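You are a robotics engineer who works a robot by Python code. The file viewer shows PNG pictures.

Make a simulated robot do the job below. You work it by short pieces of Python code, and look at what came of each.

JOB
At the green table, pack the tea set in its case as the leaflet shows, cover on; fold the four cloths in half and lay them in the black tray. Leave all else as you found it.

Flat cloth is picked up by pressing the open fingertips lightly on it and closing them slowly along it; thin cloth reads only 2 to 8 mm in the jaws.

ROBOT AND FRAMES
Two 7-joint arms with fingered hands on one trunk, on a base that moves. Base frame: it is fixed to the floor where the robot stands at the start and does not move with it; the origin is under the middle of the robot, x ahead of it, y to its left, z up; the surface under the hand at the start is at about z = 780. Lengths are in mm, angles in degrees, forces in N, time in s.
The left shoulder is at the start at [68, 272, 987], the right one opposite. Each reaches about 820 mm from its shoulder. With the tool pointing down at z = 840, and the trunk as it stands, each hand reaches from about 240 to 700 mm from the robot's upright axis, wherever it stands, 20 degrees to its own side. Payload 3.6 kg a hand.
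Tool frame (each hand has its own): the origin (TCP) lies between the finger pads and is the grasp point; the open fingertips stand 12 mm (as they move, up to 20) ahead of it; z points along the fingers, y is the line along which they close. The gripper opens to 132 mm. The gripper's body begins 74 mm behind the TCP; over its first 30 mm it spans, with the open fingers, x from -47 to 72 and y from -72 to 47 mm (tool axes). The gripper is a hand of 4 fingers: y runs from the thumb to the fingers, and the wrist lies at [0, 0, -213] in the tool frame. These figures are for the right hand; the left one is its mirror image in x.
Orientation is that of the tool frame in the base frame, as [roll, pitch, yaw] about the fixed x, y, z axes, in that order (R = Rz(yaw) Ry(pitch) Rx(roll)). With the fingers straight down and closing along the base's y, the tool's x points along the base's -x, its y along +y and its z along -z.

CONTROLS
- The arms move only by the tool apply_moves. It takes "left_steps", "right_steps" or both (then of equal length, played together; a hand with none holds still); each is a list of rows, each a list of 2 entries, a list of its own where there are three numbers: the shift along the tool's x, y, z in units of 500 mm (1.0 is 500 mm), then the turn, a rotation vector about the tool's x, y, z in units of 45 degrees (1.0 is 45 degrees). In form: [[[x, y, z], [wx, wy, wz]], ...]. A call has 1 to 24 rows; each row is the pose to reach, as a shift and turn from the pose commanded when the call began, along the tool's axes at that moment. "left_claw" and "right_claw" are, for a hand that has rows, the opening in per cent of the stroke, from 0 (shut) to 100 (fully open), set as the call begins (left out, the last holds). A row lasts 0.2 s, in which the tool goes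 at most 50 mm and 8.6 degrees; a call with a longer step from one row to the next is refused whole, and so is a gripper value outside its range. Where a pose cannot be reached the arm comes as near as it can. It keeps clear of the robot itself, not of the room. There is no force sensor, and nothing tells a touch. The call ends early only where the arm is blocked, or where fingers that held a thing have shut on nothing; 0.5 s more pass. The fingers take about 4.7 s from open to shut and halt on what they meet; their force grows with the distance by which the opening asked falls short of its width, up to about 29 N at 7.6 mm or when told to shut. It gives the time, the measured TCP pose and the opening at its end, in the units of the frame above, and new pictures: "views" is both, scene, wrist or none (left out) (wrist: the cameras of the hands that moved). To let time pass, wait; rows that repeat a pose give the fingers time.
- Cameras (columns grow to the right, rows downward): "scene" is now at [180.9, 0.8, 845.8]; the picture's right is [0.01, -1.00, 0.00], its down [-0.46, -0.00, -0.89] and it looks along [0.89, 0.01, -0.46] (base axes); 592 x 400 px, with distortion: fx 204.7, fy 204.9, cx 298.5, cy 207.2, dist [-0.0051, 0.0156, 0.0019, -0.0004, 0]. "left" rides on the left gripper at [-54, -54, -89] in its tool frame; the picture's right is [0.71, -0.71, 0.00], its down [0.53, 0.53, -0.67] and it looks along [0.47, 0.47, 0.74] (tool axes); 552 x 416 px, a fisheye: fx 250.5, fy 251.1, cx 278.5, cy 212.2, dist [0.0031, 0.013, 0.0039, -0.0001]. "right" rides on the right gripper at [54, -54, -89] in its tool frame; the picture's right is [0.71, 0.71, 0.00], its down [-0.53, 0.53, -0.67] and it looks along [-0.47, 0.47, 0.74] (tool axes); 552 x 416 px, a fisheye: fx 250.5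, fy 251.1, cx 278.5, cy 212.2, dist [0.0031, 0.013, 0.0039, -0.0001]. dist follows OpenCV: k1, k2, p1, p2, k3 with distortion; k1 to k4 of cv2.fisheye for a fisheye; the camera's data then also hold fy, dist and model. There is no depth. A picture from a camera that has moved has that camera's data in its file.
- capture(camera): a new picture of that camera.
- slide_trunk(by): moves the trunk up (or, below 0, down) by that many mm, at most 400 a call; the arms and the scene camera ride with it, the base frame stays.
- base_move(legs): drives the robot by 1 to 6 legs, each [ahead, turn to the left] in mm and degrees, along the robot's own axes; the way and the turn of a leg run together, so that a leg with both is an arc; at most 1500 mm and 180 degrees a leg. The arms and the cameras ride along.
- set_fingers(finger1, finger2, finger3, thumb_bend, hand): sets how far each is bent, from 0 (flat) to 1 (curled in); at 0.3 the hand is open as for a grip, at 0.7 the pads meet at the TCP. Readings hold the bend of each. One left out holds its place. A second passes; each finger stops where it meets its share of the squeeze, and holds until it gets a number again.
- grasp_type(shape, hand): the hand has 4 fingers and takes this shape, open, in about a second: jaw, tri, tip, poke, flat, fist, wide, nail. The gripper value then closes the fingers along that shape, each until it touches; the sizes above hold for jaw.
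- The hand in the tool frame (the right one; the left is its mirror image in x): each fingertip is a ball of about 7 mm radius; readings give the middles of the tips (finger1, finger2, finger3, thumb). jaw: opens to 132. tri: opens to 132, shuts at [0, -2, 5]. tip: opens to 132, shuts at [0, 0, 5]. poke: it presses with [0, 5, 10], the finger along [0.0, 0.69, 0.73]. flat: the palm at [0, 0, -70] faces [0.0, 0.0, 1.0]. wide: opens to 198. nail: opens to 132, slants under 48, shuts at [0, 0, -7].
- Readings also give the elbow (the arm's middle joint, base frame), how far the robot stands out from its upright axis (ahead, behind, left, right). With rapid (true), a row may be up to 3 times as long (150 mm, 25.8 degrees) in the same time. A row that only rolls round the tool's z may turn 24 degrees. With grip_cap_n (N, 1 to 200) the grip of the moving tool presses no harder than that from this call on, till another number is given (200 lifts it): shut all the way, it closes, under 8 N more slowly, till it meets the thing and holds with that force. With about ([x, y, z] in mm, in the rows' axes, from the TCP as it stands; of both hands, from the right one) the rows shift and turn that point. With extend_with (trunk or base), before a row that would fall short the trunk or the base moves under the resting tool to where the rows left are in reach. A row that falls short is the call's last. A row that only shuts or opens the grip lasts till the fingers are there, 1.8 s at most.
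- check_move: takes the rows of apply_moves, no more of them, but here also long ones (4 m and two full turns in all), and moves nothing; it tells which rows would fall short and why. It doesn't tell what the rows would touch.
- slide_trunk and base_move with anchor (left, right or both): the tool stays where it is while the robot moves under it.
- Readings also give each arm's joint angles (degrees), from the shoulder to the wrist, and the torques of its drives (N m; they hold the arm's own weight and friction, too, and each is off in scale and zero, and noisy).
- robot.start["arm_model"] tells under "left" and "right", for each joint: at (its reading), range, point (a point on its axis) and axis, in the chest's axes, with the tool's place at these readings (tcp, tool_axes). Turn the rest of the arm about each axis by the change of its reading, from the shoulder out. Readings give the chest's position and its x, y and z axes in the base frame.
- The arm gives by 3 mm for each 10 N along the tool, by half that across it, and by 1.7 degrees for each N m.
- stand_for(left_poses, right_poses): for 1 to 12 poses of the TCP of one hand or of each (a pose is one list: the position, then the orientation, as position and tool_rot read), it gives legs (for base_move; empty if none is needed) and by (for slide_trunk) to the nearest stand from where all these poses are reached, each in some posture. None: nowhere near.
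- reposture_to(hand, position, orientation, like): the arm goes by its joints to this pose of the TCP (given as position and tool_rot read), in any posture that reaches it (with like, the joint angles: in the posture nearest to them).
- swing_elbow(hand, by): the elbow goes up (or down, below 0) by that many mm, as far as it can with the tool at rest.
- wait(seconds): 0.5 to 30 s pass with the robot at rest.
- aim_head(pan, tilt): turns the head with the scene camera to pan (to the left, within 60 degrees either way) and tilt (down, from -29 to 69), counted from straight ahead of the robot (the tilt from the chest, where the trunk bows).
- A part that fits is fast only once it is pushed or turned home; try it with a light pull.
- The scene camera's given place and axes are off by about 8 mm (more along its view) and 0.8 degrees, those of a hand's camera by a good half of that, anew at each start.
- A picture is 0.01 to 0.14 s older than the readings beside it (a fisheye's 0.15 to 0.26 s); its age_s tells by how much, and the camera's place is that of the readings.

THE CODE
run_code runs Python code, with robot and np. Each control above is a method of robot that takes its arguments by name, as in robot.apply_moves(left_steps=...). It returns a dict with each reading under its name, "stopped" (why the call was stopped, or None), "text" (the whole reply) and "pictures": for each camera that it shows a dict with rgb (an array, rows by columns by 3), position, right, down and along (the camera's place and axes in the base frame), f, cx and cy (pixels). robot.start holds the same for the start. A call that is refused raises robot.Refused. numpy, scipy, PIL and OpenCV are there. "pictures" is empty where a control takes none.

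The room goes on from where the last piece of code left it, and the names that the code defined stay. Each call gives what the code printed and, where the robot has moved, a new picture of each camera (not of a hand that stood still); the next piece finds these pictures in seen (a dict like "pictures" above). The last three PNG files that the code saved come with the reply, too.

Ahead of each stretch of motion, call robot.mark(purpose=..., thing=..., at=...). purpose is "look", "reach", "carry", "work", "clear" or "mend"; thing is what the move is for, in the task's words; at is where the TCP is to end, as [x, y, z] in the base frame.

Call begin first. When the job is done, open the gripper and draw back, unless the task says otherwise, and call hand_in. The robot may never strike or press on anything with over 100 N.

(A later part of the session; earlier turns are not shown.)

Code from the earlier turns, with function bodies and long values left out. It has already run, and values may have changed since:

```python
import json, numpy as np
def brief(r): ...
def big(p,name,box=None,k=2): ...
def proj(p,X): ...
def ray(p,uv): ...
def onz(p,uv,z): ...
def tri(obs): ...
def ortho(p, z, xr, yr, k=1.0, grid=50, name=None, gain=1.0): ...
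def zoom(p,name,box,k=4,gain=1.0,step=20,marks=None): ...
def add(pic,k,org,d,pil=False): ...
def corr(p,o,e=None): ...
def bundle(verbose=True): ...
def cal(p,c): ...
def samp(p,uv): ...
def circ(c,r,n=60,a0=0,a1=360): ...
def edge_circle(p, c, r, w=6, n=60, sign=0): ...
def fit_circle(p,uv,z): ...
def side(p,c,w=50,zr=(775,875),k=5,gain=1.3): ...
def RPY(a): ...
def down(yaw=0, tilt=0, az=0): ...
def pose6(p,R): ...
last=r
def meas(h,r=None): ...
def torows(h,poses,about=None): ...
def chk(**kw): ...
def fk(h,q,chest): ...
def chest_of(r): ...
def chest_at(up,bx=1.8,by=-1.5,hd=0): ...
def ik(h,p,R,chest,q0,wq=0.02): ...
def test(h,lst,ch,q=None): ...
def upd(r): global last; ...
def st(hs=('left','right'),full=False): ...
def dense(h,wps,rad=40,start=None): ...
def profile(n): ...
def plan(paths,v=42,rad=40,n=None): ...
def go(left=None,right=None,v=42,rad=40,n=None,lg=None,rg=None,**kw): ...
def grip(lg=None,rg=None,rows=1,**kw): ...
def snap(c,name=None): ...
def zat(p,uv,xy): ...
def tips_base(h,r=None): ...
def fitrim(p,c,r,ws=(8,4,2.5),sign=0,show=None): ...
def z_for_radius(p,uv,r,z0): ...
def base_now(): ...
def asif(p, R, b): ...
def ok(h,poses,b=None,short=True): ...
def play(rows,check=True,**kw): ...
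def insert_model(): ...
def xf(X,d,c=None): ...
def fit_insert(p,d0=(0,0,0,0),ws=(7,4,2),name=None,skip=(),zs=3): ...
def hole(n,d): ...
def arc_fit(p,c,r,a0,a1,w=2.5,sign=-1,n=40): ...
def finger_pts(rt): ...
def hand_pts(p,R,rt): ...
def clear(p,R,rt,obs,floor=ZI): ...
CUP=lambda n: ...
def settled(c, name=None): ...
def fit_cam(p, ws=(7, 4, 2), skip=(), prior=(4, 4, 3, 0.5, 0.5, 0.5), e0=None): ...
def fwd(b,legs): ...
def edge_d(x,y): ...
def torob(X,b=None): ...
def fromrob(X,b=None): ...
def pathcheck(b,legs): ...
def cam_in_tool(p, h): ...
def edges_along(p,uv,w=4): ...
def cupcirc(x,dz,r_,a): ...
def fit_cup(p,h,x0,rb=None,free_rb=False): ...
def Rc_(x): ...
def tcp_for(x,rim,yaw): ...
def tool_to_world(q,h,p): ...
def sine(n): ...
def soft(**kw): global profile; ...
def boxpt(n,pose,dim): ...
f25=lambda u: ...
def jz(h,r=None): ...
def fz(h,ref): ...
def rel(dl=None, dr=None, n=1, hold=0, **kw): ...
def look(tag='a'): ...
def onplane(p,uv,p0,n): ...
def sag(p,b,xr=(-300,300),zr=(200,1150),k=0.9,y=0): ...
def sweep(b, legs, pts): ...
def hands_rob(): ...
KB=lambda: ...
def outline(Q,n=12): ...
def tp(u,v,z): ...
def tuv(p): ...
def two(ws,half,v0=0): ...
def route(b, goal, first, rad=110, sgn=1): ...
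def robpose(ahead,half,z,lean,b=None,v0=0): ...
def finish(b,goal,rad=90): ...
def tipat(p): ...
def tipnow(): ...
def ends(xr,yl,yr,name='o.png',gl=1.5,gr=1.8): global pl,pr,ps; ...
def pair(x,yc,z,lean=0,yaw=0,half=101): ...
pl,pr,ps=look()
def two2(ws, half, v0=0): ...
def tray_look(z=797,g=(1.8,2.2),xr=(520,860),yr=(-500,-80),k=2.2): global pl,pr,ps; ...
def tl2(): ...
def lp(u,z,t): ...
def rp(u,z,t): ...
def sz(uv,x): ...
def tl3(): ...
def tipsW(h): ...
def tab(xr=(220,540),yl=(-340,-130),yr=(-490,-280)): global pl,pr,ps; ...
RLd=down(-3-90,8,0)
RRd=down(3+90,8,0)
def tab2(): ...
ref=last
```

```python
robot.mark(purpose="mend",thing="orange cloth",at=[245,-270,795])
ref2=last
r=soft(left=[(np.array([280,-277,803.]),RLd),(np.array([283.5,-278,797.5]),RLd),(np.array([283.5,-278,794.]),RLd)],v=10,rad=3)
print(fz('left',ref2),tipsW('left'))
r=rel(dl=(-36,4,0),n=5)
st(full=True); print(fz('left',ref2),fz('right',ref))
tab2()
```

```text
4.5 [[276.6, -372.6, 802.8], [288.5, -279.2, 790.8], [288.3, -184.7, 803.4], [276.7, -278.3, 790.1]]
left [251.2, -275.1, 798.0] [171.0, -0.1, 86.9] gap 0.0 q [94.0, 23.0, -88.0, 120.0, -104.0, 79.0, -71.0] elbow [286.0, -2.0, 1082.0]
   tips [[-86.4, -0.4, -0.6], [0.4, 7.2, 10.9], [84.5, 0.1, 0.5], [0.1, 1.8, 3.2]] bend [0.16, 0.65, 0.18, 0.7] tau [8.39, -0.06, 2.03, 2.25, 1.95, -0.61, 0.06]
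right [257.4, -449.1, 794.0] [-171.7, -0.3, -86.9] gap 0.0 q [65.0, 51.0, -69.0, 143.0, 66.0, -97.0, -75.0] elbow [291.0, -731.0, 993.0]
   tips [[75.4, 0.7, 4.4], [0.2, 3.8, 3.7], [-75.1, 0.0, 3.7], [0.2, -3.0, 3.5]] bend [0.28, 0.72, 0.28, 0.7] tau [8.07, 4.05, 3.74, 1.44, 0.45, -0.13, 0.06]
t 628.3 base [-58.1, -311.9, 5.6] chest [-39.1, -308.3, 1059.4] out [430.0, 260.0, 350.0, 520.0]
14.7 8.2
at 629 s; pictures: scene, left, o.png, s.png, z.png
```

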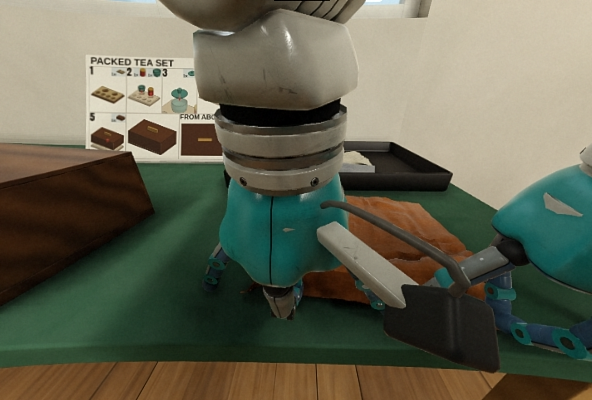

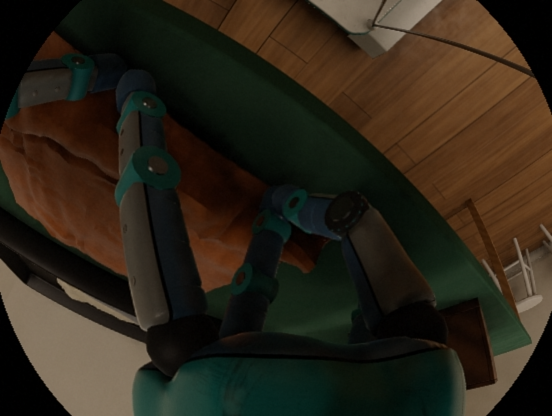

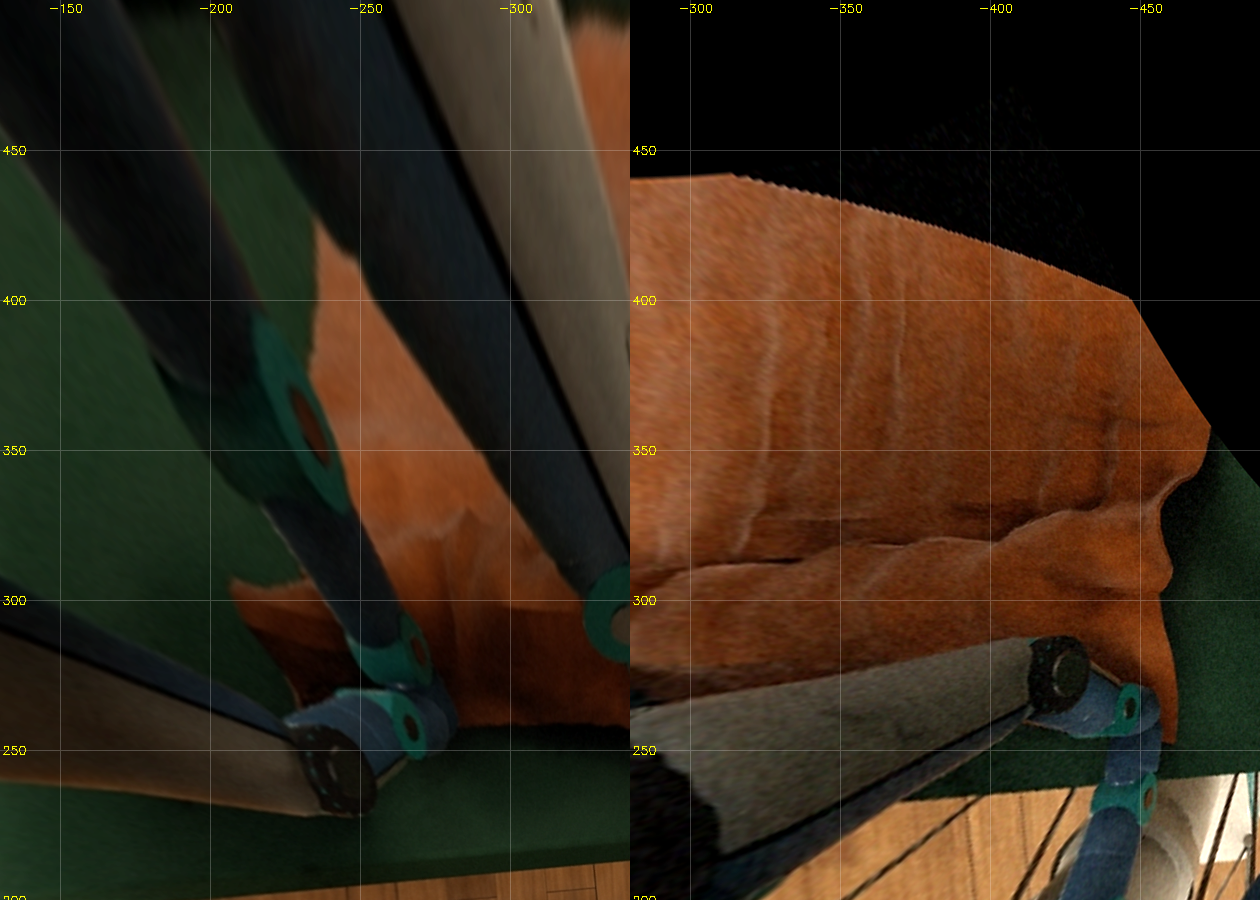

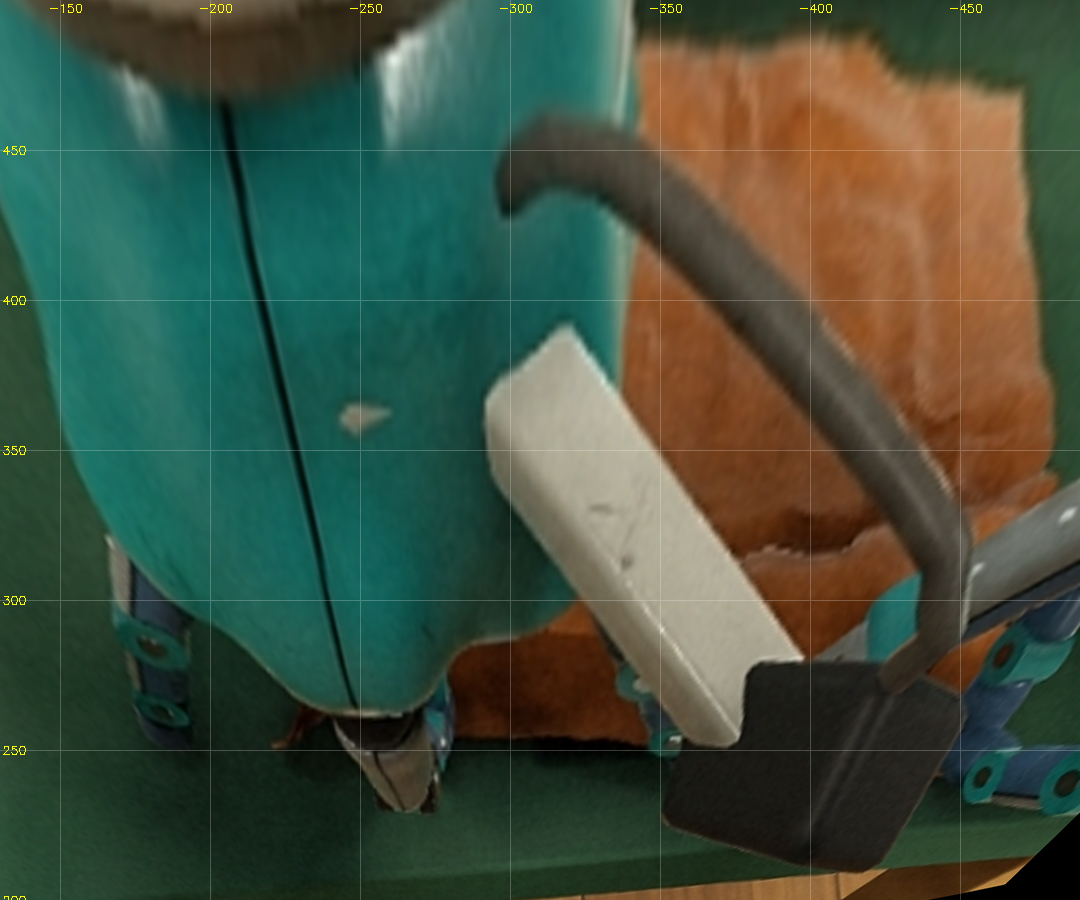

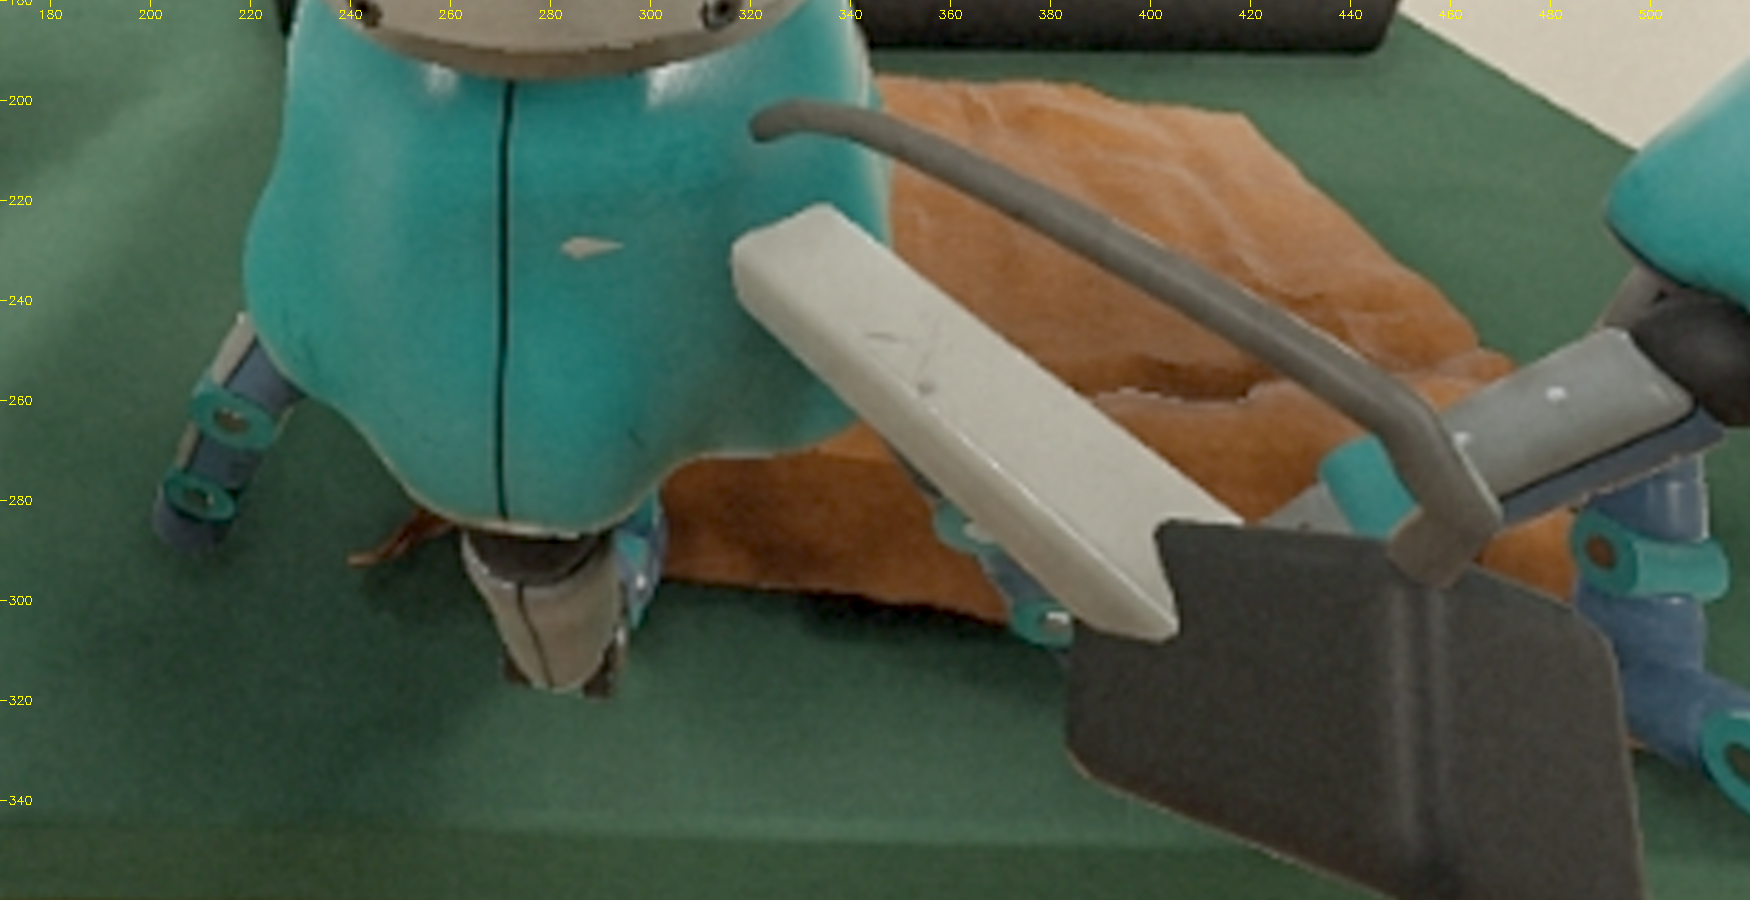

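```python
robot.mark(purpose="mend",thing="orange cloth",at=[230,-272,797])
r=rel(dl=(-20,4,2.0),dr=(-7,-2,0.5),n=4)
st(full=True); print(fz('left',ref2),fz('right',ref))
tab2()
```

```text
left [228.0, -270.6, 797.5] [171.7, -0.2, 86.7] gap 0.0 q [94.0, 23.0, -88.0, 124.0, -105.0, 80.0, -67.0] elbow [286.0, -4.0, 1080.0]
   tips [[-80.4, 0.7, 1.9], [-0.6, 6.3, 9.0], [75.7, 1.0, 3.8], [0.1, 1.4, 2.6]] bend [0.21, 0.66, 0.27, 0.7] tau [11.4, 2.51, 4.56, 0.72, 0.34, -0.05, 0.02]
right [249.5, -451.8, 794.0] [-171.9, -0.4, -86.8] gap 0.0 q [55.0, 46.0, -59.0, 144.0, 63.0, -107.0, -79.0] elbow [273.0, -729.0, 942.0]
   tips [[75.4, 0.7, 4.4], [0.2, 3.8, 3.7], [-75.1, 0.0, 3.7], [0.2, -3.0, 3.5]] bend [0.28, 0.72, 0.28, 0.7] tau [8.21, 4.23, 4.07, 0.87, -0.07, -0.19, 0.0]
t 630.3 base [-58.1, -311.9, 5.6] chest [-39.4, -308.3, 1058.6] out [430.0, 260.0, 350.0, 520.0]
4.2 7.7
at 631 s; pictures: scene, right, left, o.png, s.png, z.png
```

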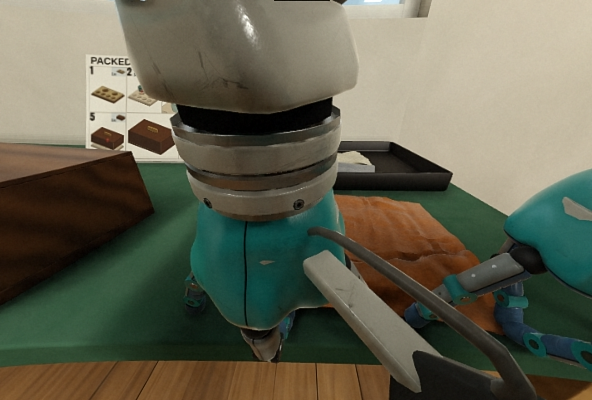

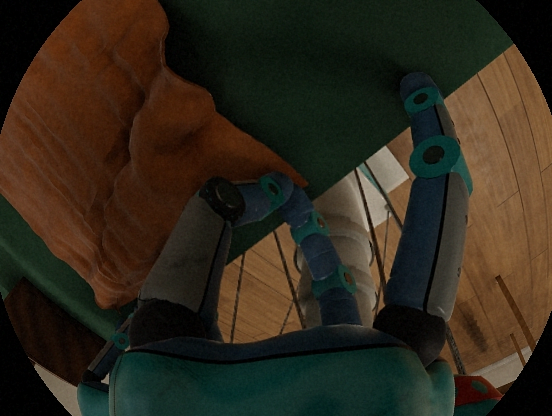

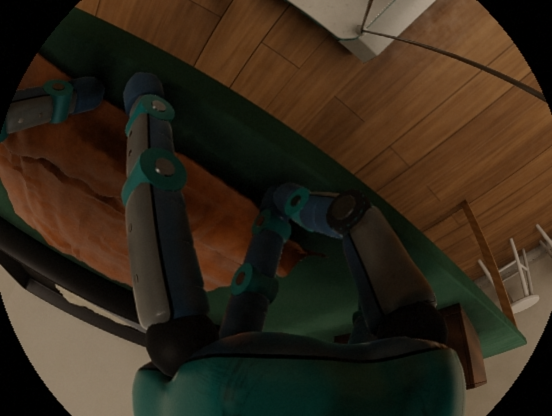

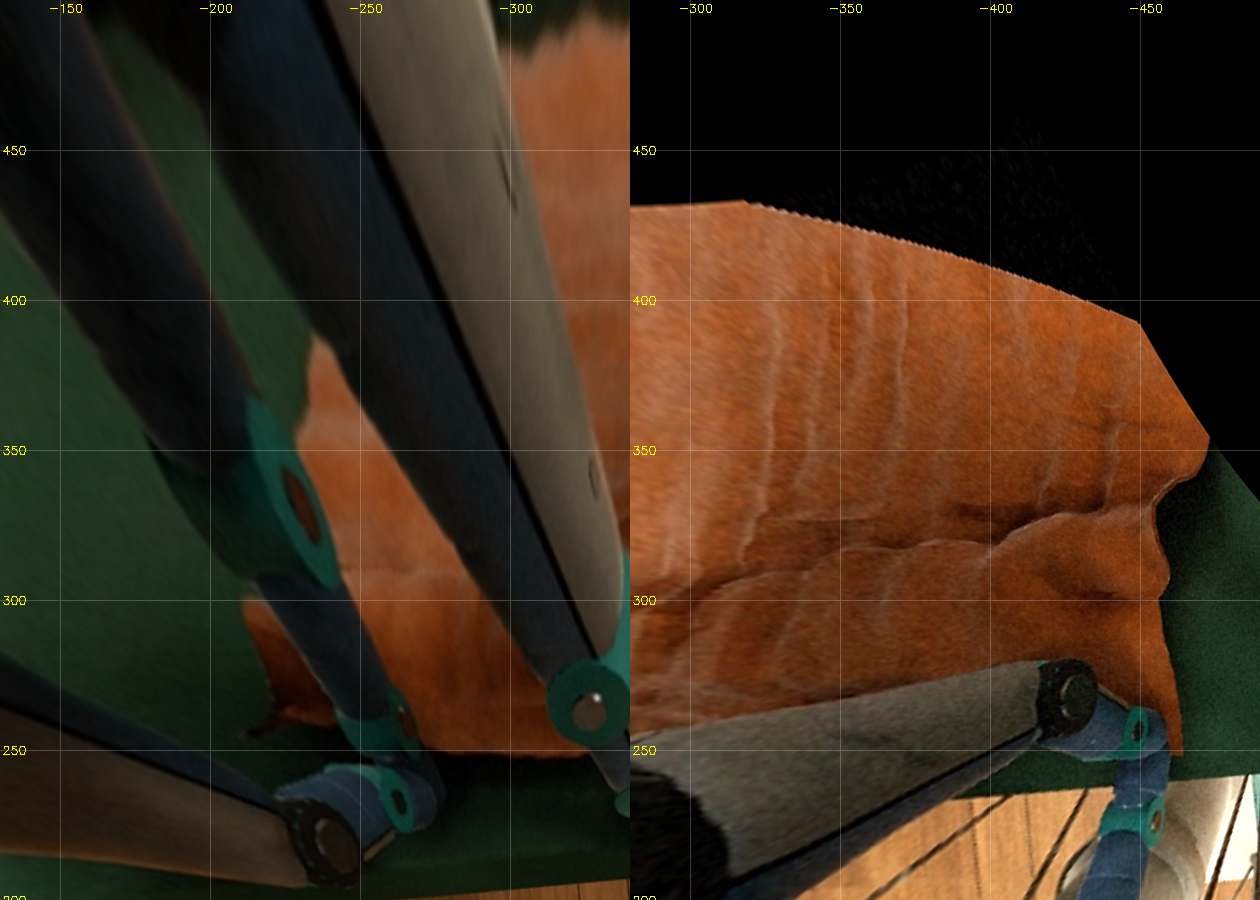

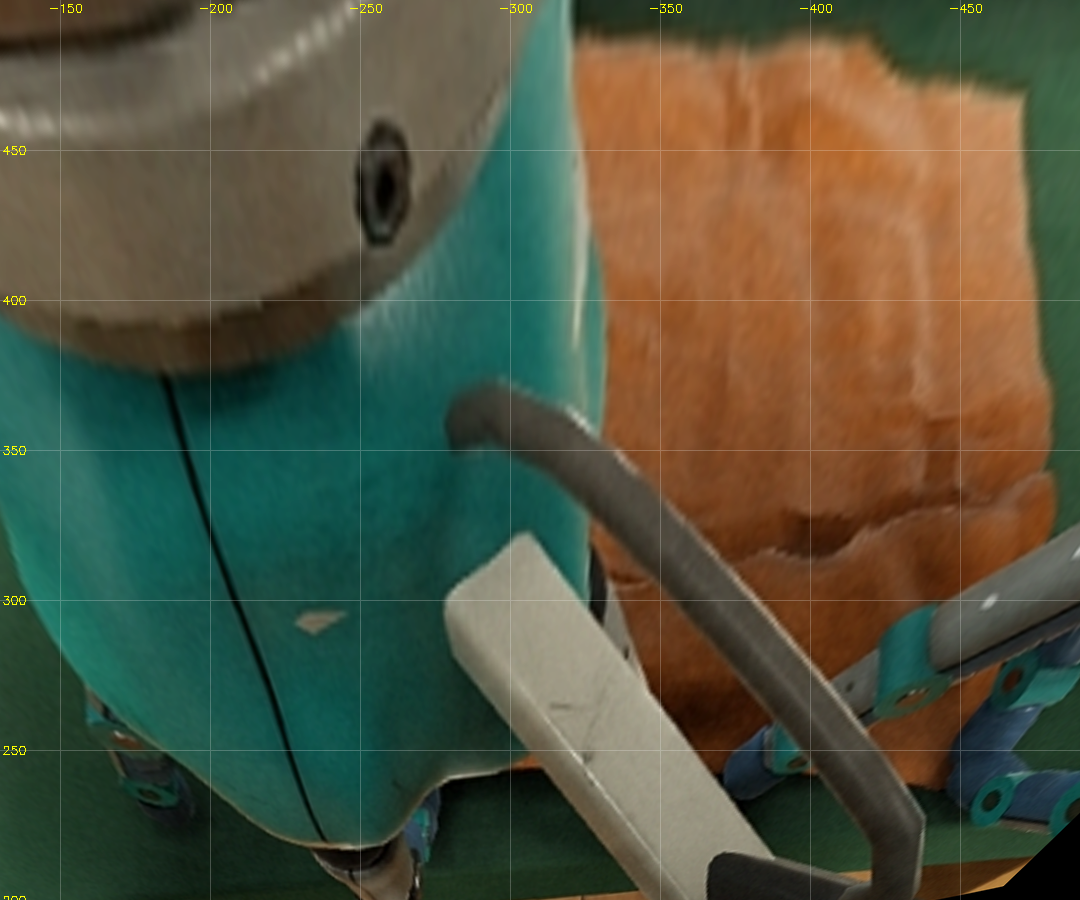

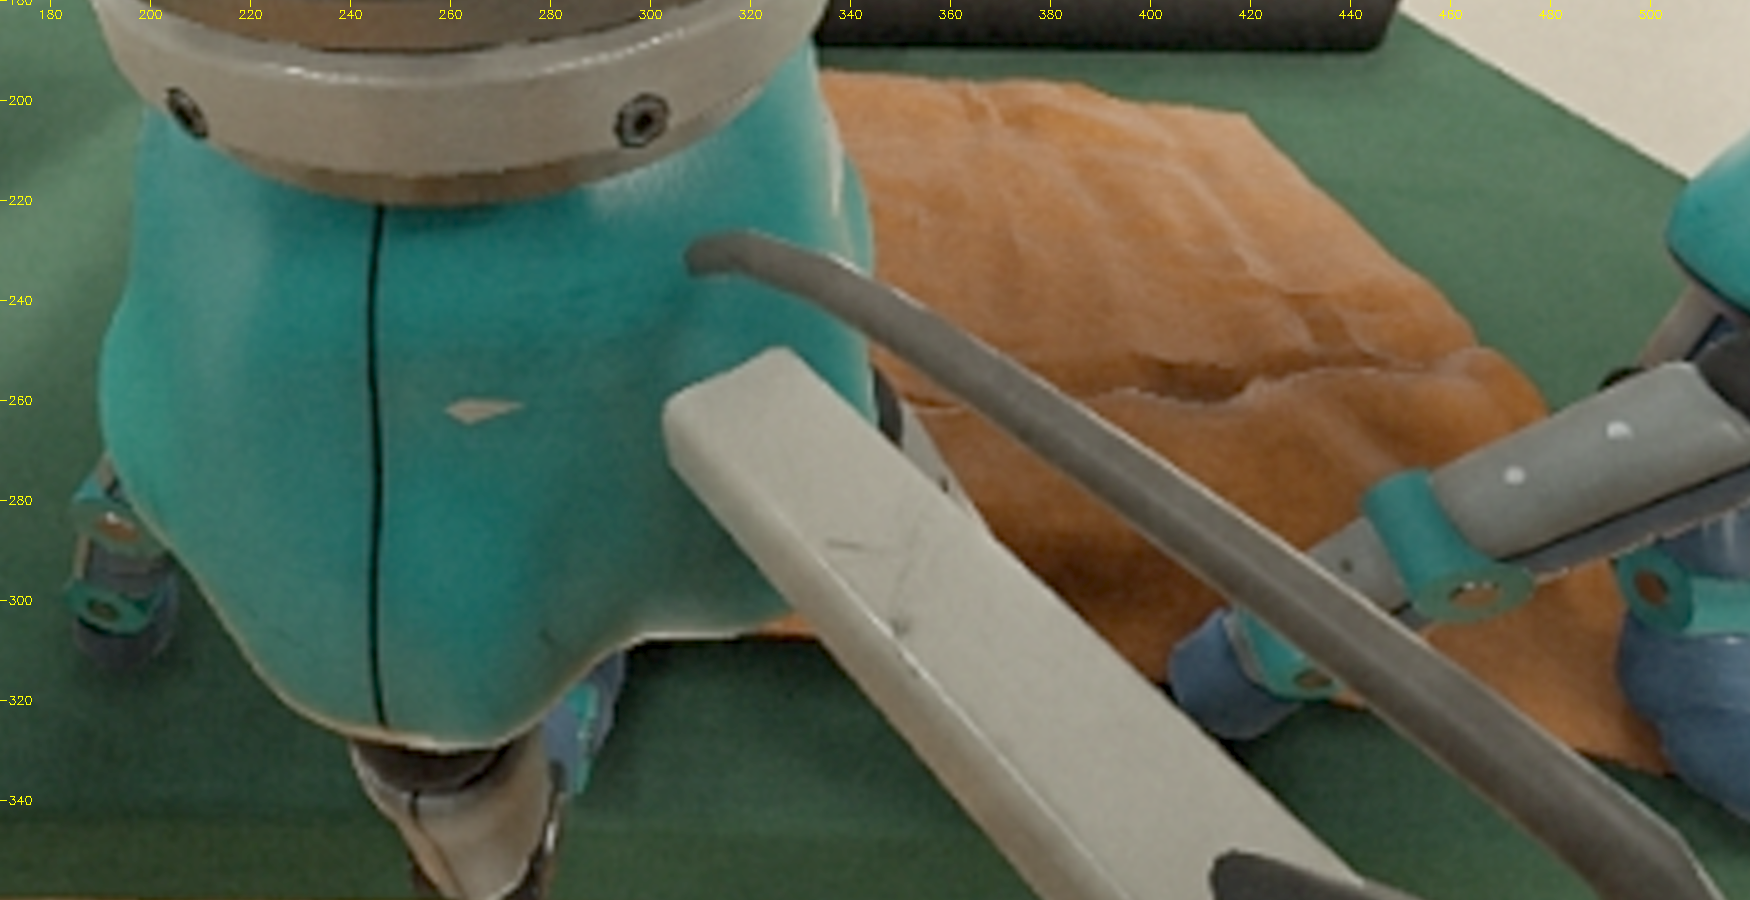

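```python
robot.mark(purpose="reach",thing="orange cloth",at=[358,-256,860])
pL=meas('left')[0]; pR=meas('right')[0]
RL1=down(-90+4,0,0); RR1=down(90+4,0,0)
L=[(pL+[2,0,30],RLd),(np.array([300,-258,862.]),down(-90,4,0)),(np.array([358,-253,862.]),RL1)]
R=[(pR+[2,0,30],RRd),(np.array([305,-453,862.]),down(93,4,0)),(np.array([358,-452,862.]),RR1)]
print(ok('left',L),ok('right',R))
r=rel(dl=(0,0,14),dr=(0,0,14),n=2)
r=soft(left=L,right=R,v=36,rad=25,lg=70,rg=70,grip_cap_n=30)
st(full=True)
r=upd(robot.wait(seconds=0.5))
tab2()
```

```text
every row is in reach right hand would fall short: row 1 (row 1: joint 4, 6 at its end (1 is at the shoulder); short by 10.0 mm and 0.0 degrees; another posture of the arm reaches the last pose; with extend_with the robot looks for a place from which the rows are in reach)
Traceback (most recent call last):
  File "code222", line 8, in <module>
    r=soft(left=L,right=R,v=36,rad=25,lg=70,rg=70,grip_cap_n=30)
  File "code63", line 8, in soft
    try: return go(**kw)
                ~~^^^^^^
  File "code13", line 52, in go
    return play(plan(paths,v,rad,n),claw=claw,**kw)
  File "code20", line 8, in play
    if 'fall short' in t: raise RuntimeError('NOT MOVED: '+t)
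                          ^^^^^^^^^^^^^^^^^^^^^^^^^^^^^^^^^^^
RuntimeError: NOT MOVED: right hand would fall short: row 1 (row 1: joint 4, 6 at its end (1 is at the shoulder); short by 9.0 mm and 0.0 degrees; another posture of the arm reaches the last pose; with extend_with the robot looks for a place from which the rows are in reach)
left fingertips at the last pose, as now bent (base frame): [[364.0, -338.0, 864.0], [364.0, -252.0, 857.0], [352.0, -167.0, 865.0], [356.0, -253.0, 863.0]]
right fingertips at the last pose, as now bent (base frame): [[361.0, -529.0, 857.0], [351.0, -454.0, 858.0], [351.0, -380.0, 858.0], [361.0, -453.0, 858.0]]
at 632 s; pictures: scene, right, left
```

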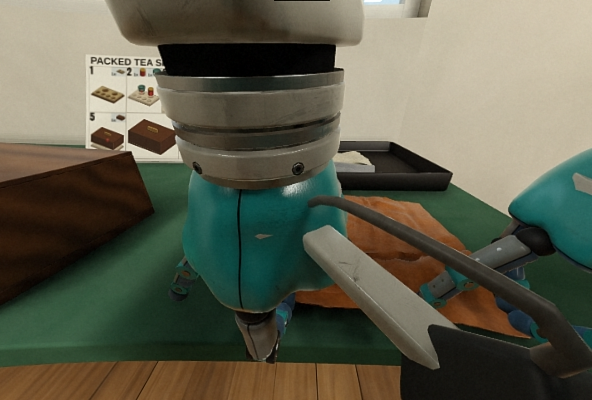

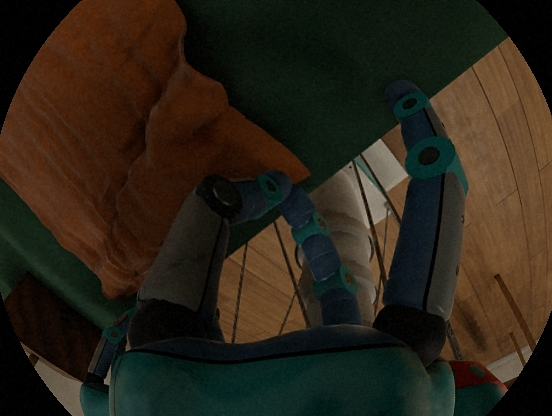

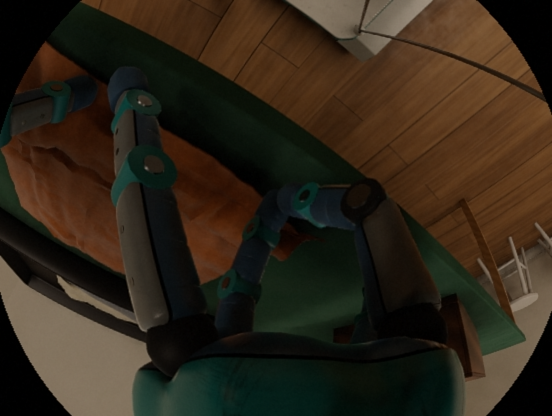

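```python
st(full=True)
pL=meas('left')[0]; pR=meas('right')[0]
L=[(pL+[22,2,24],RLd),(np.array([305,-258,858.]),down(-90,4,0)),(np.array([358,-253,862.]),RL1)]
R=[(pR+[22,0,14],down(93,5,0)),(np.array([310,-453,850.]),down(93,2,0)),(np.array([358,-452,862.]),RR1)]
a,b=ok('left',L),ok('right',R); print(a,b)
if 'short' not in a+b:
    r=soft(left=L,right=R,v=36,rad=25,lg=70,rg=70,grip_cap_n=30)
    st(full=True)
    r=upd(robot.wait(seconds=0.5))
    tab2()
```

```text
left [226.6, -270.3, 809.3] [171.9, -0.3, 86.7] gap 1.4 q [96.0, 24.0, -86.0, 124.0, -103.0, 80.0, -67.0] elbow [286.0, -3.0, 1088.0]
   tips [[-86.6, -0.2, -0.4], [-0.3, 6.3, 6.2], [85.8, -0.1, -2.0], [0.8, -1.9, 0.4]] bend [0.15, 0.7, 0.16, 0.74] tau [11.67, 2.82, 5.04, 0.23, -0.14, -0.04, 0.02]
right [250.3, -450.1, 806.7] [-172.0, -0.4, -86.7] gap 1.6 q [50.0, 42.0, -51.0, 144.0, 64.0, -115.0, -82.0] elbow [263.0, -716.0, 913.0]
   tips [[74.2, 0.1, 5.3], [-0.4, 5.5, 3.6], [-74.3, 0.3, 4.7], [0.4, -5.0, 4.0]] bend [0.28, 0.71, 0.29, 0.7] tau [8.67, 4.04, 4.4, 1.65, -0.03, 0.0, 0.05]
t 632.3 base [-58.1, -311.9, 5.6] chest [-39.4, -308.5, 1058.7] out [440.0, 260.0, 350.0, 510.0]
every row is in reach every row is in reach
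left [357.9, -252.2, 862.6] [-179.9, 0.2, 94.1] gap 69.7 q [97.0, 30.0, -80.0, 97.0, -85.0, 83.0, -96.0] elbow [281.0, 26.0, 1108.0]
   tips [[-96.1, -0.1, -9.7], [-0.2, 40.6, 5.1], [93.4, 0.1, -7.9], [-0.1, -41.8, 5.6]] bend [0.05, 0.49, 0.06, 0.49] tau [14.41, 3.73, 5.86, -0.22, 0.05, 0.02, 0.05]
right [355.6, -453.8, 862.4] [-179.8, -0.1, -86.1] gap 71.0 q [71.0, 54.0, -57.0, 120.0, 86.0, -99.0, -99.0] elbow [298.0, -735.0, 1035.0]
   tips [[95.8, 1.1, -8.8], [-0.2, 41.8, 5.3], [-95.6, -0.2, -8.9], [0.0, -41.9, 5.0]] bend [0.05, 0.49, 0.06, 0.48] tau [11.05, 5.16, 5.87, 0.56, 0.0, 0.04, 0.07]
t 634.7 base [-58.1, -311.9, 5.6] chest [-39.4, -308.5, 1059.2] out [480.0, 260.0, 360.0, 530.0]
at 635 s; pictures: scene, right, left, o.png, s.png, z.png
```

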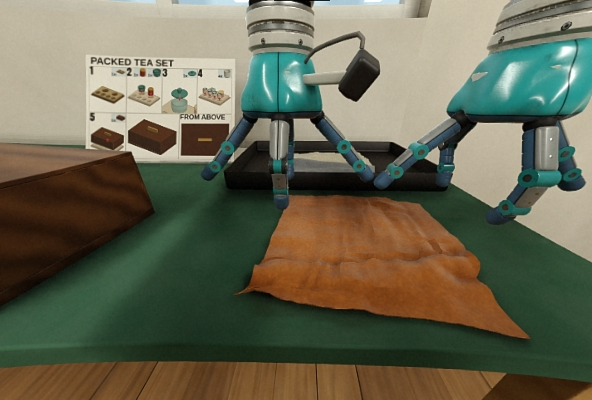

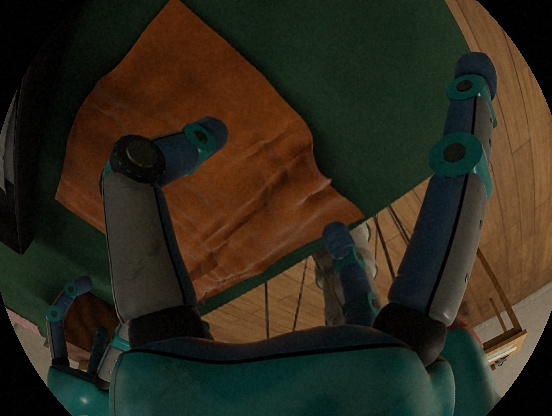

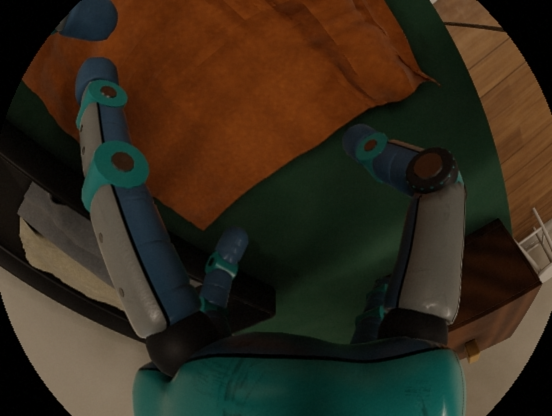

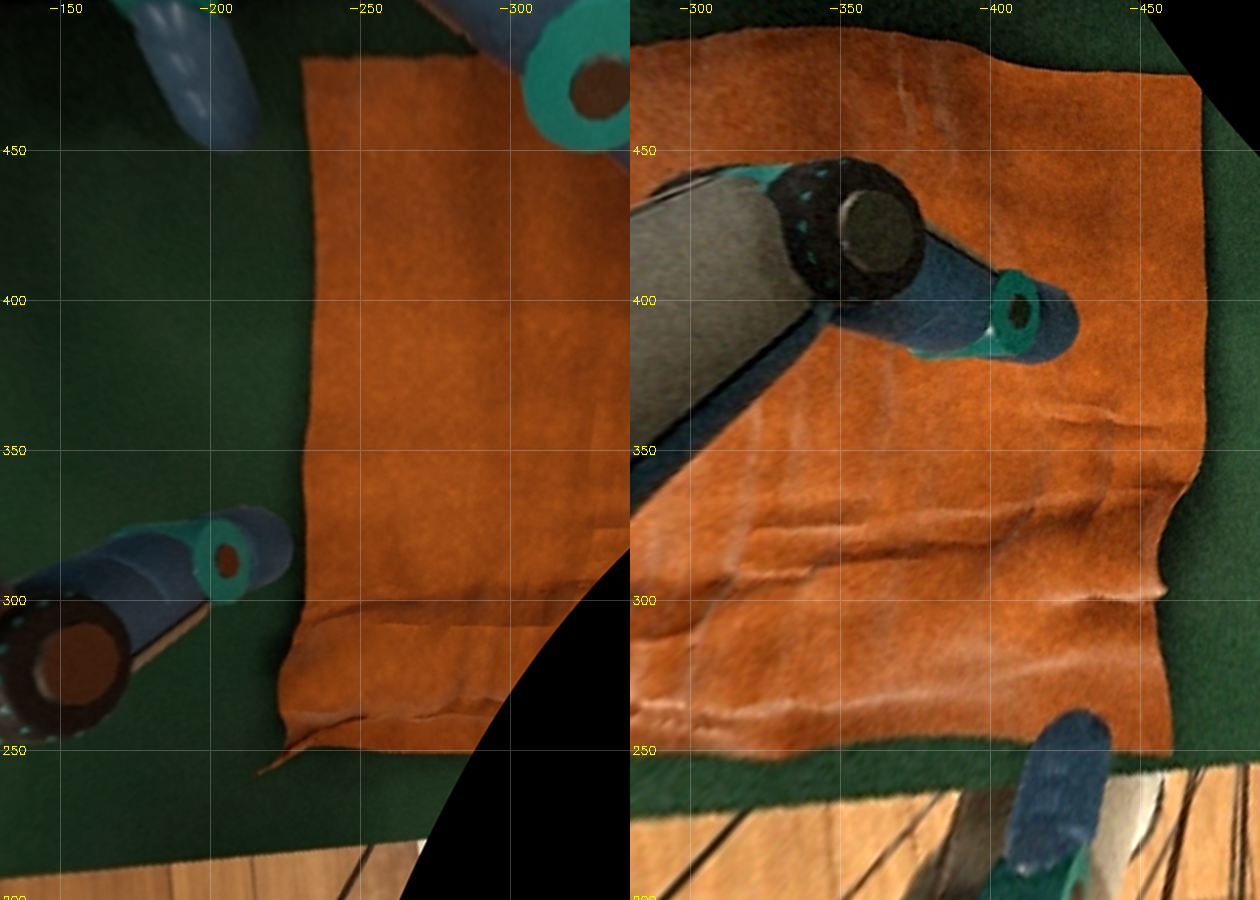

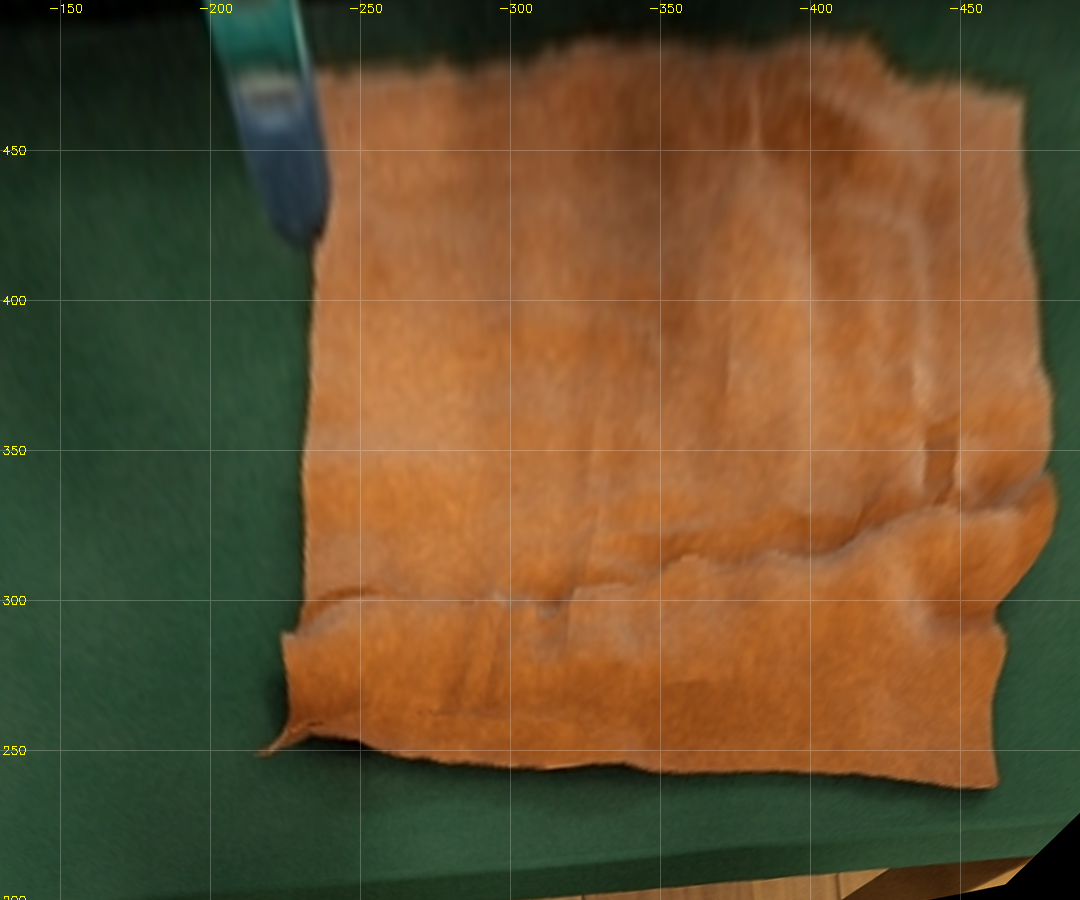

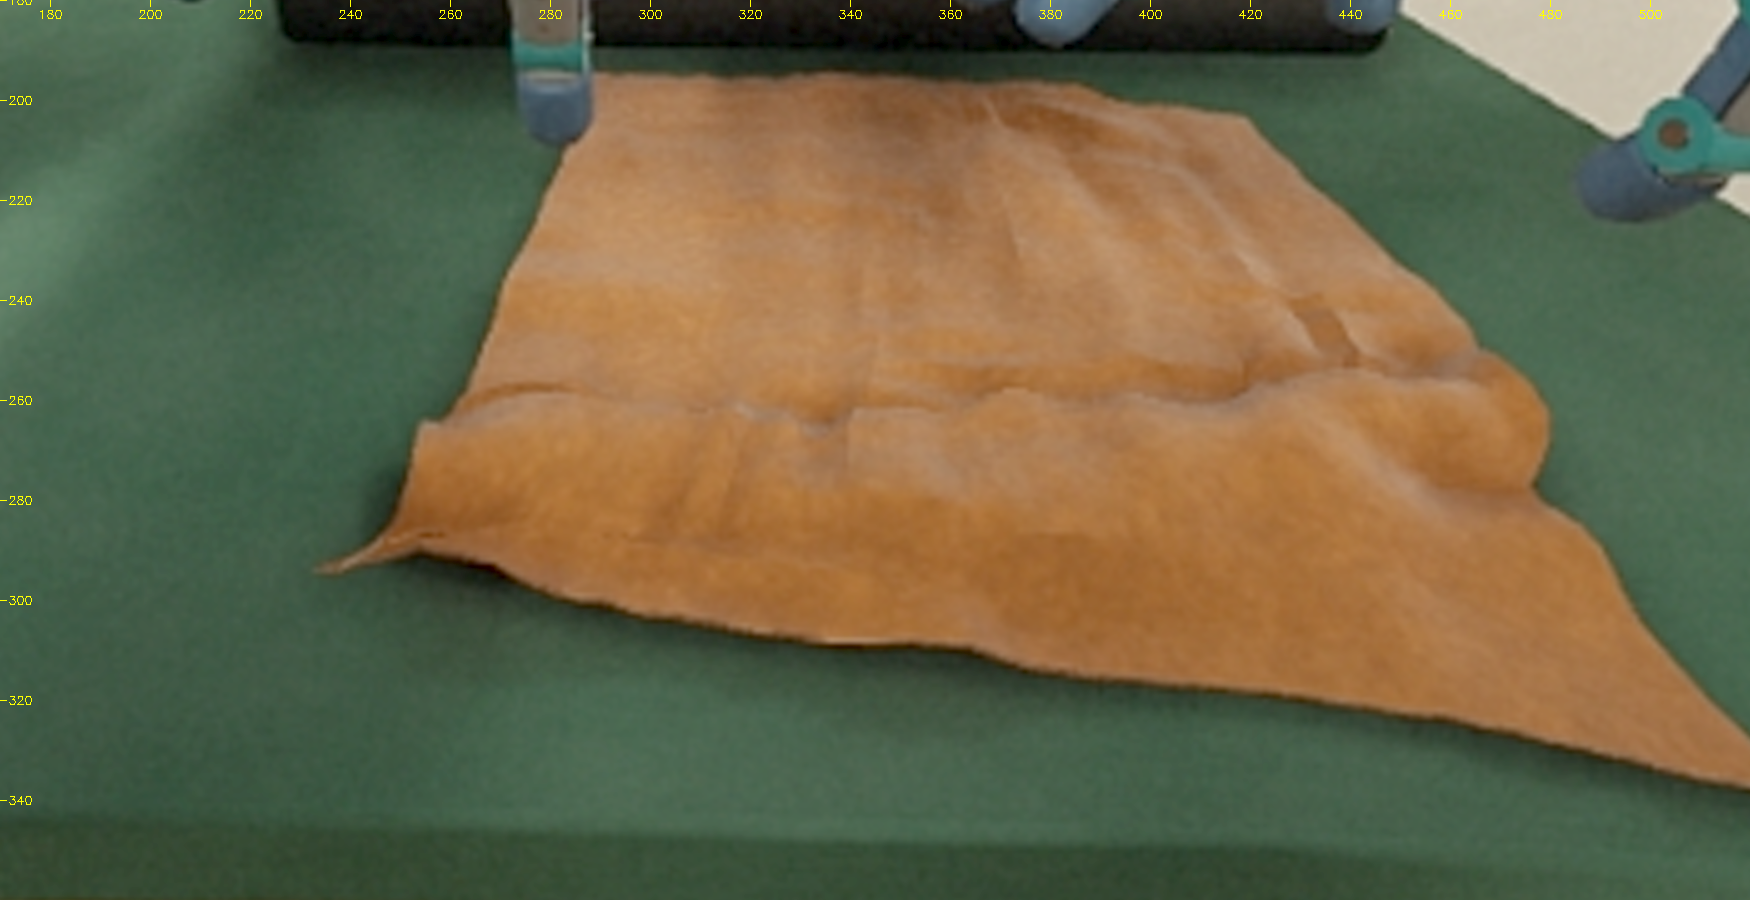

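```python
RL1=down(-90+6,0,0); RR1=down(90+6,0,0)
robot.mark(purpose="reach",thing="orange cloth",at=[362,-256,795])
r=soft(left=[(np.array([362,-256,825.]),RL1),(np.array([362,-256,804.]),RL1)],right=[(np.array([361,-448,825.]),RR1),(np.array([361,-448,804.]),RR1)],v=24,rad=8)
ref=last; st(full=True)
pL=meas('left')[0]; pR=meas('right')[0]
r=rel(dl=np.array([362,-256,795.])-pL,dr=np.array([361,-448,793.5])-pR,n=3)
st(full=True); print(fz('left',ref),fz('right',ref)); print(tipsW('left'),tipsW('right'))
tab2()
```

```text
left [362.3, -256.3, 804.8] [179.7, 0.1, 96.0] gap 69.7 q [92.0, 26.0, -84.0, 94.0, -91.0, 79.0, -94.0] elbow [283.0, 17.0, 1075.0]
   tips [[-96.1, -0.1, -9.7], [-0.2, 40.6, 5.1], [93.4, 0.1, -7.9], [-0.1, -41.8, 5.6]] bend [0.05, 0.49, 0.06, 0.49] tau [14.23, 4.22, 5.65, 0.12, -0.07, -0.03, 0.08]
right [361.4, -448.2, 804.0] [180.0, -0.2, -84.3] gap 71.0 q [66.0, 51.0, -61.0, 117.0, 78.0, -94.0, -103.0] elbow [295.0, -729.0, 1004.0]
   tips [[95.8, 1.1, -8.8], [-0.2, 41.8, 5.3], [-95.6, -0.2, -8.9], [0.0, -41.9, 5.0]] bend [0.05, 0.49, 0.06, 0.48] tau [11.74, 5.03, 5.91, 0.98, 0.05, 0.0, 0.05]
t 637.2 base [-58.1, -311.9, 5.6] chest [-39.4, -308.5, 1059.2] out [490.0, 260.0, 360.0, 520.0]
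left [362.3, -256.4, 796.1] [179.7, 0.2, 96.0] gap 69.8 q [91.0, 26.0, -84.0, 94.0, -92.0, 78.0, -94.0] elbow [283.0, 17.0, 1070.0]
   tips [[-96.1, -0.1, -9.7], [-0.2, 40.6, 5.1], [93.4, 0.1, -7.9], [-0.1, -41.8, 5.6]] bend [0.05, 0.49, 0.06, 0.49] tau [13.5, 2.94, 4.99, -0.33, 0.03, -0.04, -0.04]
right [360.9, -448.0, 796.0] [179.8, -0.2, -84.3] gap 71.0 q [66.0, 50.0, -62.0, 116.0, 78.0, -94.0, -103.0] elbow [294.0, -729.0, 1000.0]
   tips [[95.8, 1.1, -8.8], [-0.4, 42.3, 5.6], [-95.6, -0.2, -8.9], [0.0, -41.9, 5.0]] bend [0.05, 0.49, 0.06, 0.48] tau [9.53, 3.71, 4.38, 0.49, -0.18, 0.19, 0.03]
t 638.2 base [-58.1, -311.9, 5.6] chest [-39.8, -308.3, 1059.4] out [490.0, 260.0, 360.0, 520.0]
2.4 6.1
[[372.2, -352.0, 806.1], [402.7, -252.4, 791.2], [352.6, -163.5, 803.7], [320.8, -260.9, 790.3]] [[369.3, -543.4, 805.1], [318.8, -451.8, 790.5], [351.6, -352.8, 804.6], [402.6, -443.9, 790.9]]
at 638 s; pictures: scene, right, left, o.png, s.png, z.png
```

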